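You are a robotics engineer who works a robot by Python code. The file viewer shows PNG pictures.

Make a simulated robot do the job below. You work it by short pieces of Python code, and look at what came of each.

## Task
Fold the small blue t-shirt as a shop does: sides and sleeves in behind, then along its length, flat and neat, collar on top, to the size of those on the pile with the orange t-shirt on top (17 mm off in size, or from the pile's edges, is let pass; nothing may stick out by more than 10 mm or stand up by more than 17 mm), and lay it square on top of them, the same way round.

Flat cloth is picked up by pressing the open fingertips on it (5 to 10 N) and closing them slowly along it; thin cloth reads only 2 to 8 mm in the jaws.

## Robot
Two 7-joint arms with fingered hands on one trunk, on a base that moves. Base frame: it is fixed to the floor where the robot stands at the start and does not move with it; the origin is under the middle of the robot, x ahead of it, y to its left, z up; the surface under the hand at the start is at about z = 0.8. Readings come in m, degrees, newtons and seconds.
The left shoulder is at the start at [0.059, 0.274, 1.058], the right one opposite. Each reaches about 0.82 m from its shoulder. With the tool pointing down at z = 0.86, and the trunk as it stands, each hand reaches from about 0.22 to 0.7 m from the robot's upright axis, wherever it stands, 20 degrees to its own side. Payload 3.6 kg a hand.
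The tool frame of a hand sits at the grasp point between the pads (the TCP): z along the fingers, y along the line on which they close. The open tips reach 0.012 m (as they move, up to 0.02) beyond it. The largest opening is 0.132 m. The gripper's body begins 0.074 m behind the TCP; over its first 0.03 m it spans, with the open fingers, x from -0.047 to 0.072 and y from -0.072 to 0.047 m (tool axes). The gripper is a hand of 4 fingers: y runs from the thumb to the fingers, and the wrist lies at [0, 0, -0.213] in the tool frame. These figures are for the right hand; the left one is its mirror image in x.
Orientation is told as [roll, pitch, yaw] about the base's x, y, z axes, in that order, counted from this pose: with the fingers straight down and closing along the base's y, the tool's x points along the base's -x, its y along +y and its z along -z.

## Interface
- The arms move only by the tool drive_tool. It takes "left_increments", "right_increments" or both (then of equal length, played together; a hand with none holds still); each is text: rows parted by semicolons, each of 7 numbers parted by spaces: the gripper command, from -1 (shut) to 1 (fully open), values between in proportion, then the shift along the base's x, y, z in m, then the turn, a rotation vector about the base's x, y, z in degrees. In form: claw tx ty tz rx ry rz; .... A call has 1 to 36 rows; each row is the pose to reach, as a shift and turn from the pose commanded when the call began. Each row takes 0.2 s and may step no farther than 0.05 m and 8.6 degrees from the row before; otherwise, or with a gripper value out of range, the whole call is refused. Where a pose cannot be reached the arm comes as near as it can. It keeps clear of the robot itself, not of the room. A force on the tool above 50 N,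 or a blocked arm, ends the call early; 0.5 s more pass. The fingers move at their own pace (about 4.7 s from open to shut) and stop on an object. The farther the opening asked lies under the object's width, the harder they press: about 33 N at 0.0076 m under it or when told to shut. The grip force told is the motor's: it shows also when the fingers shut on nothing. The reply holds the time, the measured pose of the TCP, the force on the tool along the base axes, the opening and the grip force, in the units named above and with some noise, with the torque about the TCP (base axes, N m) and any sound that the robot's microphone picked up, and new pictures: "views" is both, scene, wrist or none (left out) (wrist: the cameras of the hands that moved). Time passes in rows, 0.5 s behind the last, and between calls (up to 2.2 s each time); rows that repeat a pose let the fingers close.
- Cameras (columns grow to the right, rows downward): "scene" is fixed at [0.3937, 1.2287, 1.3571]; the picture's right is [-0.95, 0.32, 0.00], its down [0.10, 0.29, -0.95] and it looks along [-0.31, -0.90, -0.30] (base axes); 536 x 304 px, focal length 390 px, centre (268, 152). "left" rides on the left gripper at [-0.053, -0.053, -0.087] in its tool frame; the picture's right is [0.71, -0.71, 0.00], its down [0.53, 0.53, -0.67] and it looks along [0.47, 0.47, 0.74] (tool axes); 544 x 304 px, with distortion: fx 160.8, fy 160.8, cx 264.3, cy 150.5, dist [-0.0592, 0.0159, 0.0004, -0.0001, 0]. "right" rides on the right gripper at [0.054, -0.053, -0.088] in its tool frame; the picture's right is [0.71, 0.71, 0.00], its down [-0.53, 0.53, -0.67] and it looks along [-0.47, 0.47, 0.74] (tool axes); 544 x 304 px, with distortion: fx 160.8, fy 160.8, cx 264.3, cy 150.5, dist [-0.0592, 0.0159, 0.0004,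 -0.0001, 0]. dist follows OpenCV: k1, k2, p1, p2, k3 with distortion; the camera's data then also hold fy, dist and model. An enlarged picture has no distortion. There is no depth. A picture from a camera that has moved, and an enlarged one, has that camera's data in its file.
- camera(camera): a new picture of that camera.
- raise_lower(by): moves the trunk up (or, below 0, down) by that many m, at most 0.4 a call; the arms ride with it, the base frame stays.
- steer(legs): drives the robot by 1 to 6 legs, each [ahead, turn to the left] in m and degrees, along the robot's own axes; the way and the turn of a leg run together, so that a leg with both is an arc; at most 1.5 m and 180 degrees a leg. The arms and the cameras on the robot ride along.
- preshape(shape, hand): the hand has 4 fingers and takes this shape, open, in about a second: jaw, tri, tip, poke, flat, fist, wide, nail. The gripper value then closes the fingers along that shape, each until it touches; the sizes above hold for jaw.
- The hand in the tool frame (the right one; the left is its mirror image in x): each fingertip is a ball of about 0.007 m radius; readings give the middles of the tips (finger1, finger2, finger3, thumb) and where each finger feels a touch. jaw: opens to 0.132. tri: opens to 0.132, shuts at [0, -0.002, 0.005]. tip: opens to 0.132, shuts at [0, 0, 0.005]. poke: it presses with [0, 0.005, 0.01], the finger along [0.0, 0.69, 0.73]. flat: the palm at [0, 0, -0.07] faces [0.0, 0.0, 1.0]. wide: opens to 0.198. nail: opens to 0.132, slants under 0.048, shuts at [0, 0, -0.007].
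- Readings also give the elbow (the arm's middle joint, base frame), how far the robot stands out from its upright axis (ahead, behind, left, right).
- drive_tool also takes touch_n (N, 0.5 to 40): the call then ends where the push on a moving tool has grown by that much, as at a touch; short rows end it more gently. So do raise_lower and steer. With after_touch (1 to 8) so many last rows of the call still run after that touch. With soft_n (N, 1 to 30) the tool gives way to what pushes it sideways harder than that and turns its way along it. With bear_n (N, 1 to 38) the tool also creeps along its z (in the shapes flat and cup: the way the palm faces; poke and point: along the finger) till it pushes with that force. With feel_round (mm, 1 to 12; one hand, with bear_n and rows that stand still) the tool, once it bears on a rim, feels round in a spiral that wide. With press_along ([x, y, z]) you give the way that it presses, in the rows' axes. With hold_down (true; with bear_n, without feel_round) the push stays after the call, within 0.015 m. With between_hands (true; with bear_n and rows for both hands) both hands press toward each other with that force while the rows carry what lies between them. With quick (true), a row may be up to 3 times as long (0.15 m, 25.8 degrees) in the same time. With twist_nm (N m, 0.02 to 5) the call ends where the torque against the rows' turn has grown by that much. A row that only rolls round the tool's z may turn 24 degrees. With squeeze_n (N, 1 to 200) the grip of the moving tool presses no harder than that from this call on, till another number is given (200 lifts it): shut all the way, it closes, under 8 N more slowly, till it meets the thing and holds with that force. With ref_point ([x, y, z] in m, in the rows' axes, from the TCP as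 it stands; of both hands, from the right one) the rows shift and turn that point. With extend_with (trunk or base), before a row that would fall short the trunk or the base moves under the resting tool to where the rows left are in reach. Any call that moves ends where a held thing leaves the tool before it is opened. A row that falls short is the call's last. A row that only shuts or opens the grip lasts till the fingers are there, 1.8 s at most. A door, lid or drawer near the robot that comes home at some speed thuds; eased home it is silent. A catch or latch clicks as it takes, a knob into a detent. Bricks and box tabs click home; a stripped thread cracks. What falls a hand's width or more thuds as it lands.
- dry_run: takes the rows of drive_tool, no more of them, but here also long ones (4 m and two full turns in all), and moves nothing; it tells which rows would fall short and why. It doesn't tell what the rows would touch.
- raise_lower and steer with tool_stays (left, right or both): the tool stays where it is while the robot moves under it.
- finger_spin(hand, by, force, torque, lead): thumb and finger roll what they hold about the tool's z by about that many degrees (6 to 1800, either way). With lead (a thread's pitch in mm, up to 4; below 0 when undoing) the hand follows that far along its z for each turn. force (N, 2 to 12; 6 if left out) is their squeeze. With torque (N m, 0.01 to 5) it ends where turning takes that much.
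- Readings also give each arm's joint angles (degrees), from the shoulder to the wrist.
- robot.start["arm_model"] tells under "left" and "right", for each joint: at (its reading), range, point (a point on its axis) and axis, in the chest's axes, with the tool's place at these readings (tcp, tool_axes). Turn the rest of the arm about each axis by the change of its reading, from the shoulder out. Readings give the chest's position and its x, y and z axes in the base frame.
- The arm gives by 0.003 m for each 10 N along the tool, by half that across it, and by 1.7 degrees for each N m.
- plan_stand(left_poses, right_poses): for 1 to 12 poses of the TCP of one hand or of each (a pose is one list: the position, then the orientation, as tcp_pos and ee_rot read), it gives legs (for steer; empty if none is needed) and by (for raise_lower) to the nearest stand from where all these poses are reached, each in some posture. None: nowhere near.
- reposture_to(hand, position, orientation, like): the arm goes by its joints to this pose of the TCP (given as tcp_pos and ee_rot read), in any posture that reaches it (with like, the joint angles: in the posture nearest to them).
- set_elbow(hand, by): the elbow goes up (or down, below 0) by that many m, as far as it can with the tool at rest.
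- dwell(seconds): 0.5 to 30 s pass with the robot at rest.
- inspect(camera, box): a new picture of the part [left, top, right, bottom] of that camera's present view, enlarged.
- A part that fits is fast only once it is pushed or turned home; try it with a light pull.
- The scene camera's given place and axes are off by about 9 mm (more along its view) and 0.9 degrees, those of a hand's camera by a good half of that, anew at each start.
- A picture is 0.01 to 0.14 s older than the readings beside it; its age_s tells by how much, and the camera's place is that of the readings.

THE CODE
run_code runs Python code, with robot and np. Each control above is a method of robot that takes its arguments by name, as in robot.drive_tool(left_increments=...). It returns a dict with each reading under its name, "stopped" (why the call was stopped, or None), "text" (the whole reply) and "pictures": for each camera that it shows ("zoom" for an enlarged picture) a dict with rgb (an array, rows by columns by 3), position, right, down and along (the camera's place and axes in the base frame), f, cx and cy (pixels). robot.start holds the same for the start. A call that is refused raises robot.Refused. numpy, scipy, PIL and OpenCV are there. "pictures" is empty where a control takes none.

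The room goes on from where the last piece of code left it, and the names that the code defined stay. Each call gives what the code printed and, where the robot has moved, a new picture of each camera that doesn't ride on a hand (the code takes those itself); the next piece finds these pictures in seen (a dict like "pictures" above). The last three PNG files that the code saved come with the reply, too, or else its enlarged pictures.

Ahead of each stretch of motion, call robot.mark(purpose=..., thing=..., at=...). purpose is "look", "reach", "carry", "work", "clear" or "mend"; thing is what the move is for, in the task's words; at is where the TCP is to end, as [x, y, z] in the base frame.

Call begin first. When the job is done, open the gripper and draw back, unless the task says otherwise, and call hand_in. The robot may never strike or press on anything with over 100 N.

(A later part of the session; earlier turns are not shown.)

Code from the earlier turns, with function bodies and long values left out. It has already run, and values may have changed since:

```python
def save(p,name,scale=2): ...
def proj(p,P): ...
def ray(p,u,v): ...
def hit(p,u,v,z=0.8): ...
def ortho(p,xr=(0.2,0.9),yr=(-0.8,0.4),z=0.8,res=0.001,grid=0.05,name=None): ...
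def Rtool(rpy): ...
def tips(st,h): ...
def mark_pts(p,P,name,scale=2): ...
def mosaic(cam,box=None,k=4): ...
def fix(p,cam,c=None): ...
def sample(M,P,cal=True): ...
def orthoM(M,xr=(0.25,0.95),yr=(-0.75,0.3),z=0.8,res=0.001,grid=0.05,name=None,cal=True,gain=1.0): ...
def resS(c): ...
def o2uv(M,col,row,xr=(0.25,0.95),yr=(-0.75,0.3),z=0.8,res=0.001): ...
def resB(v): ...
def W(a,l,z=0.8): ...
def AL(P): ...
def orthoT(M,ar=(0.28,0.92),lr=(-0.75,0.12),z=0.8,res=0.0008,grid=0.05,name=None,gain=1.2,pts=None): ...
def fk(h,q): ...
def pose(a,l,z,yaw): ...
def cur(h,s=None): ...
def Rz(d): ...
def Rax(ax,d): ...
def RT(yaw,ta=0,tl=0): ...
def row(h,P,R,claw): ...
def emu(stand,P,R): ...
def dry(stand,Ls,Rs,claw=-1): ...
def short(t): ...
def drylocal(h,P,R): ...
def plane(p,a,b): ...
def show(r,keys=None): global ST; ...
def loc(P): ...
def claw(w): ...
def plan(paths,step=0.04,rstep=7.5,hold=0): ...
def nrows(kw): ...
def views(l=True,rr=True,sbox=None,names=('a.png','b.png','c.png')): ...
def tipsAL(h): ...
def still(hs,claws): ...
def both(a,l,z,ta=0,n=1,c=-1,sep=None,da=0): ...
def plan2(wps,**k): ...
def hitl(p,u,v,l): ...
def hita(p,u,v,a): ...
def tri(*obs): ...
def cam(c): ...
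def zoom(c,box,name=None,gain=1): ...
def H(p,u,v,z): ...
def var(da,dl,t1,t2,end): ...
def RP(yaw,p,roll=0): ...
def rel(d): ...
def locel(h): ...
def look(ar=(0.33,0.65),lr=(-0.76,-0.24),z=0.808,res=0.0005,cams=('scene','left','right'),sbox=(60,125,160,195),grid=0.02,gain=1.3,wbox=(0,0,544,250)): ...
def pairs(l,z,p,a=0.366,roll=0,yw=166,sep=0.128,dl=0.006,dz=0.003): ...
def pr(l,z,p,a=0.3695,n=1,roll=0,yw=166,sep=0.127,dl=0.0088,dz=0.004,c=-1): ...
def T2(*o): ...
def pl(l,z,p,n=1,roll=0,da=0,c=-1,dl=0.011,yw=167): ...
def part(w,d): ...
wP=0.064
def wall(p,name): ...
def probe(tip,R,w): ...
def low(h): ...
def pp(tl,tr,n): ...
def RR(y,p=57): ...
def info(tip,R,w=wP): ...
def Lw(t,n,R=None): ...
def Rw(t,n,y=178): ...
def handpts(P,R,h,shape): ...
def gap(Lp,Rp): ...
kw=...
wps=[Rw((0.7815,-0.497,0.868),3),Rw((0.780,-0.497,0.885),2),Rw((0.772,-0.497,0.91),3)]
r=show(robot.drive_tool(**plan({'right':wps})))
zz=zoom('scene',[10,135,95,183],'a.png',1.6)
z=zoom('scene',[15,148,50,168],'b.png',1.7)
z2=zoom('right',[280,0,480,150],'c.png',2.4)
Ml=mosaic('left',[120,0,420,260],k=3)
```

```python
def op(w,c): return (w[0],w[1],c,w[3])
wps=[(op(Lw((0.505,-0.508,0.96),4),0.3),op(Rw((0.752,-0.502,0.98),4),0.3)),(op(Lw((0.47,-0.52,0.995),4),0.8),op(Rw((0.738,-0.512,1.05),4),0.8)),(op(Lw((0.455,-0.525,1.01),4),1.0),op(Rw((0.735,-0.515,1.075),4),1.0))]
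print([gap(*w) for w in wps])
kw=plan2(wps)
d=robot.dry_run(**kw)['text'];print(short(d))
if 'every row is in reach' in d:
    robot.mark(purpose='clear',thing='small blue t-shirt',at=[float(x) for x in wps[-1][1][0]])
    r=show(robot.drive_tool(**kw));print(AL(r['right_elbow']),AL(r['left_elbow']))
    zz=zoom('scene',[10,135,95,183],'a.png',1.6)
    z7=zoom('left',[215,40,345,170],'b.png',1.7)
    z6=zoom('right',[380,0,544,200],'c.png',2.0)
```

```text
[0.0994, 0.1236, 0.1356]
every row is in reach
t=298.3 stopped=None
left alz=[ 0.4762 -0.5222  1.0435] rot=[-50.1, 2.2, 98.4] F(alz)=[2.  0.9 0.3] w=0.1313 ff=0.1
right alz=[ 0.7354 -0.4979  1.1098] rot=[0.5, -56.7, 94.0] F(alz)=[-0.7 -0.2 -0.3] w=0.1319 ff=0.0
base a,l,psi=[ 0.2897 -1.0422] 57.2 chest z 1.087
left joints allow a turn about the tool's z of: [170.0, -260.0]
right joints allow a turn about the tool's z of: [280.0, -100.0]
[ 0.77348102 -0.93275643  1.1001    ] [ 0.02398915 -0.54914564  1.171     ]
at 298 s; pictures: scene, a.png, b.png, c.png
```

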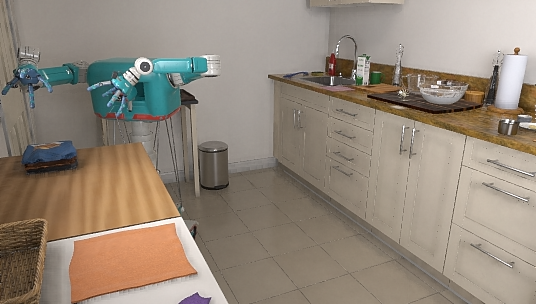

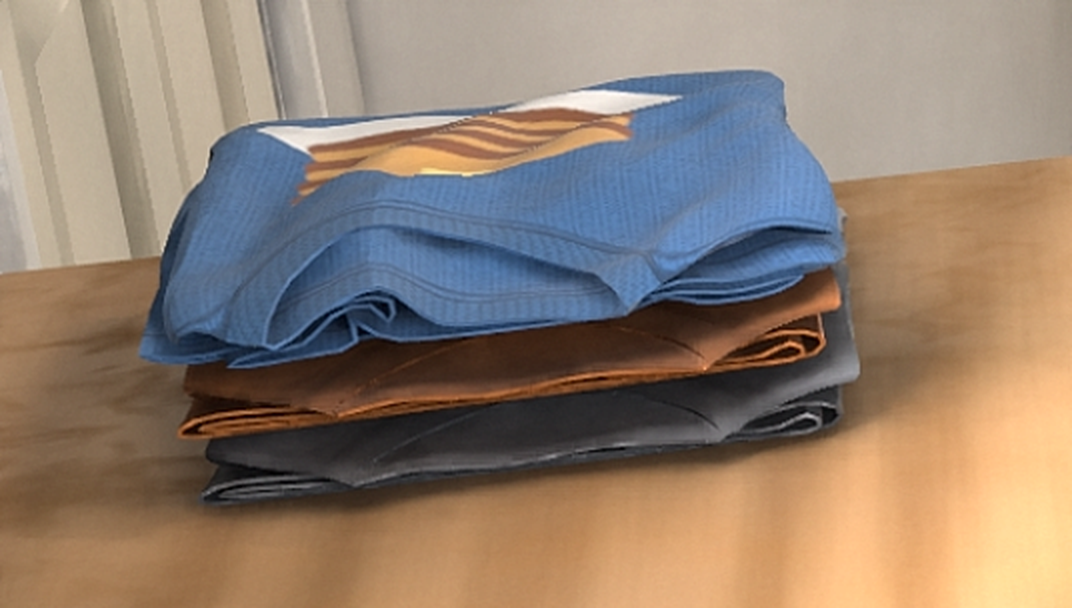

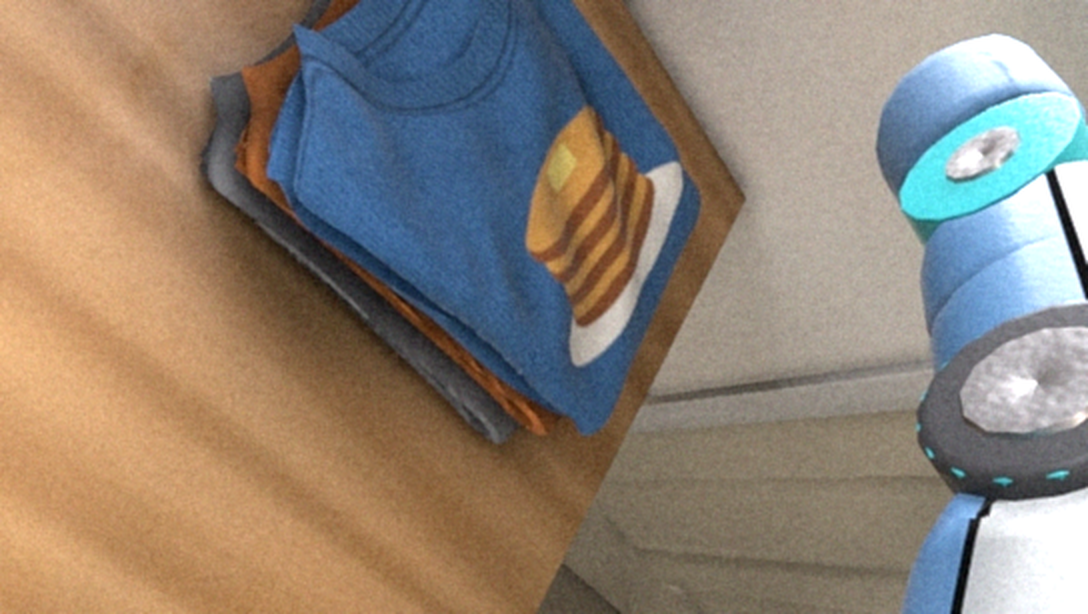

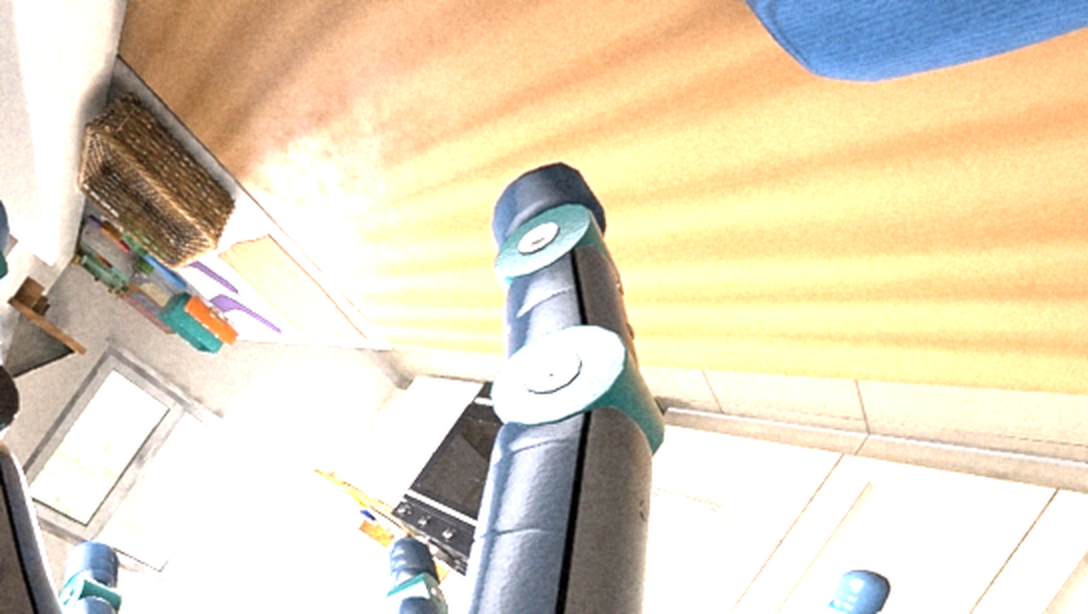

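```python
Ml=mosaic('left',[180,0,380,200],k=3)
orthoT(Ml,ar=(0.56,0.84),lr=(-0.72,-0.40),z=0.857,res=0.0004,grid=0.02,gain=1.6,name='a.png')
from PIL import Image
s0=robot.start['pictures']['scene']['rgb'];s1=robot.camera(camera='scene')['pictures']['scene']['rgb']
Image.fromarray(np.vstack([s0,s1]).astype(np.uint8)).resize((804,912)).save('b.png')
print('fold near corner',H(z7,592,434,0.857),'fold far',H(z7,700,190,0.862),'orange fold',H(z7,542,434,0.828))
save(robot.camera(camera='right')['pictures']['right'],'c.png')
```

```text
fold near corner [ 0.6201 -0.6728  0.857 ] fold far [ 0.7773 -0.655   0.862 ] orange fold [ 0.6158 -0.6647  0.828 ]
at 298 s; pictures: a.png, b.png, c.png
```

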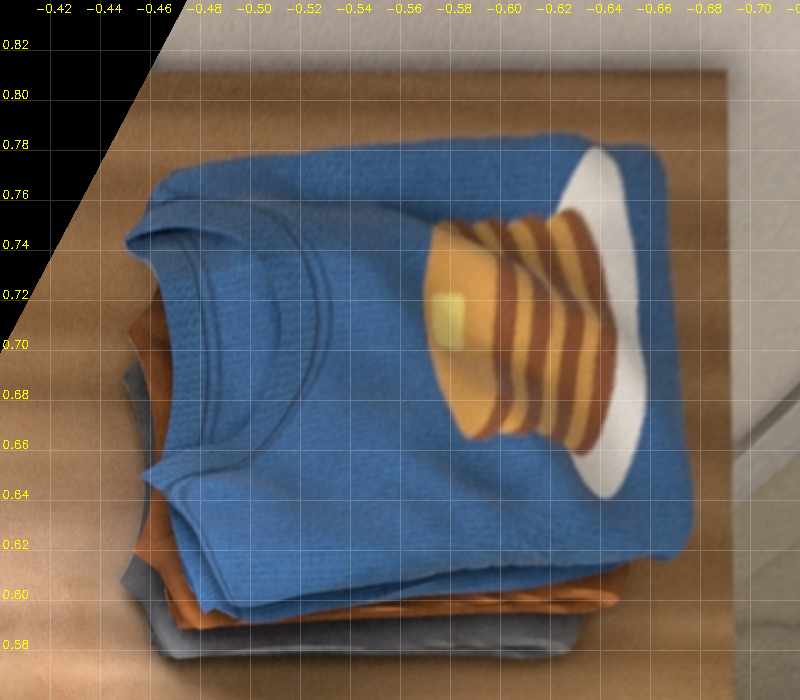

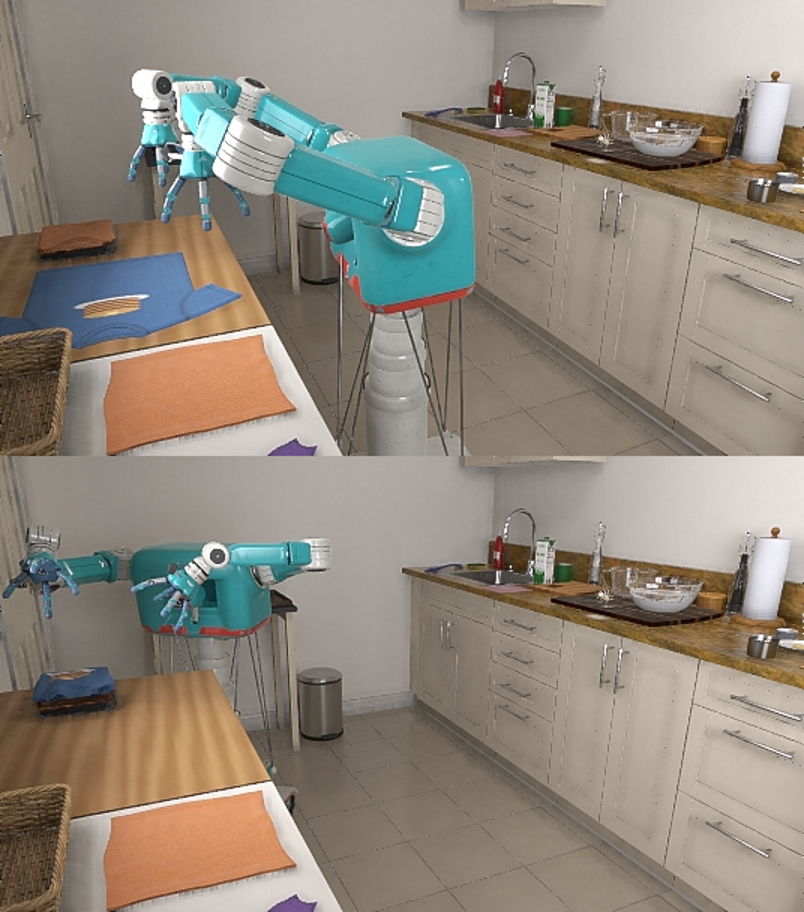

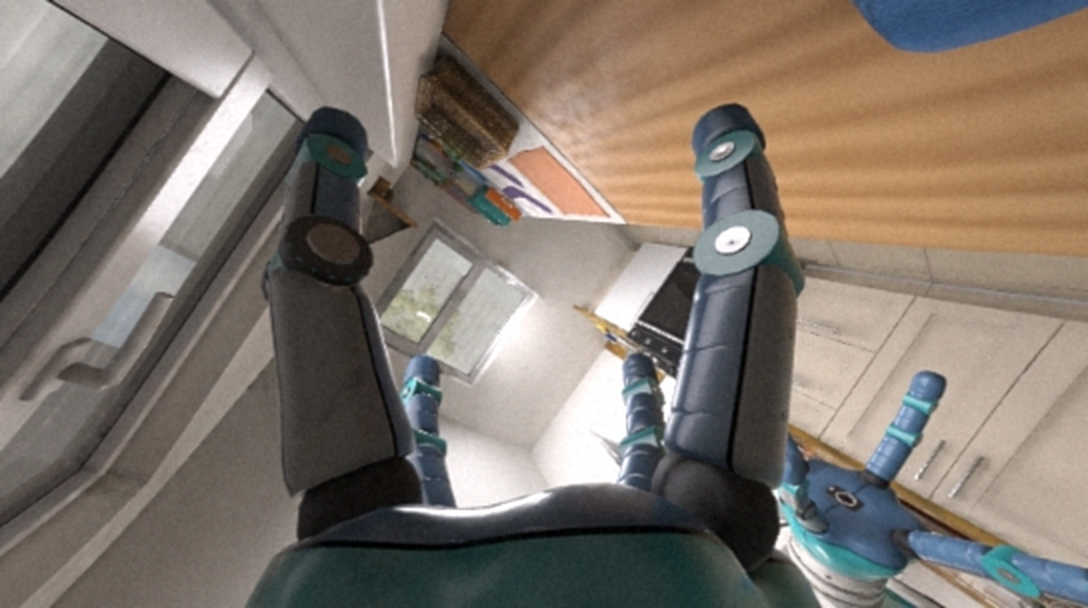

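Request:
hand_in()

```text
Handed in.
```

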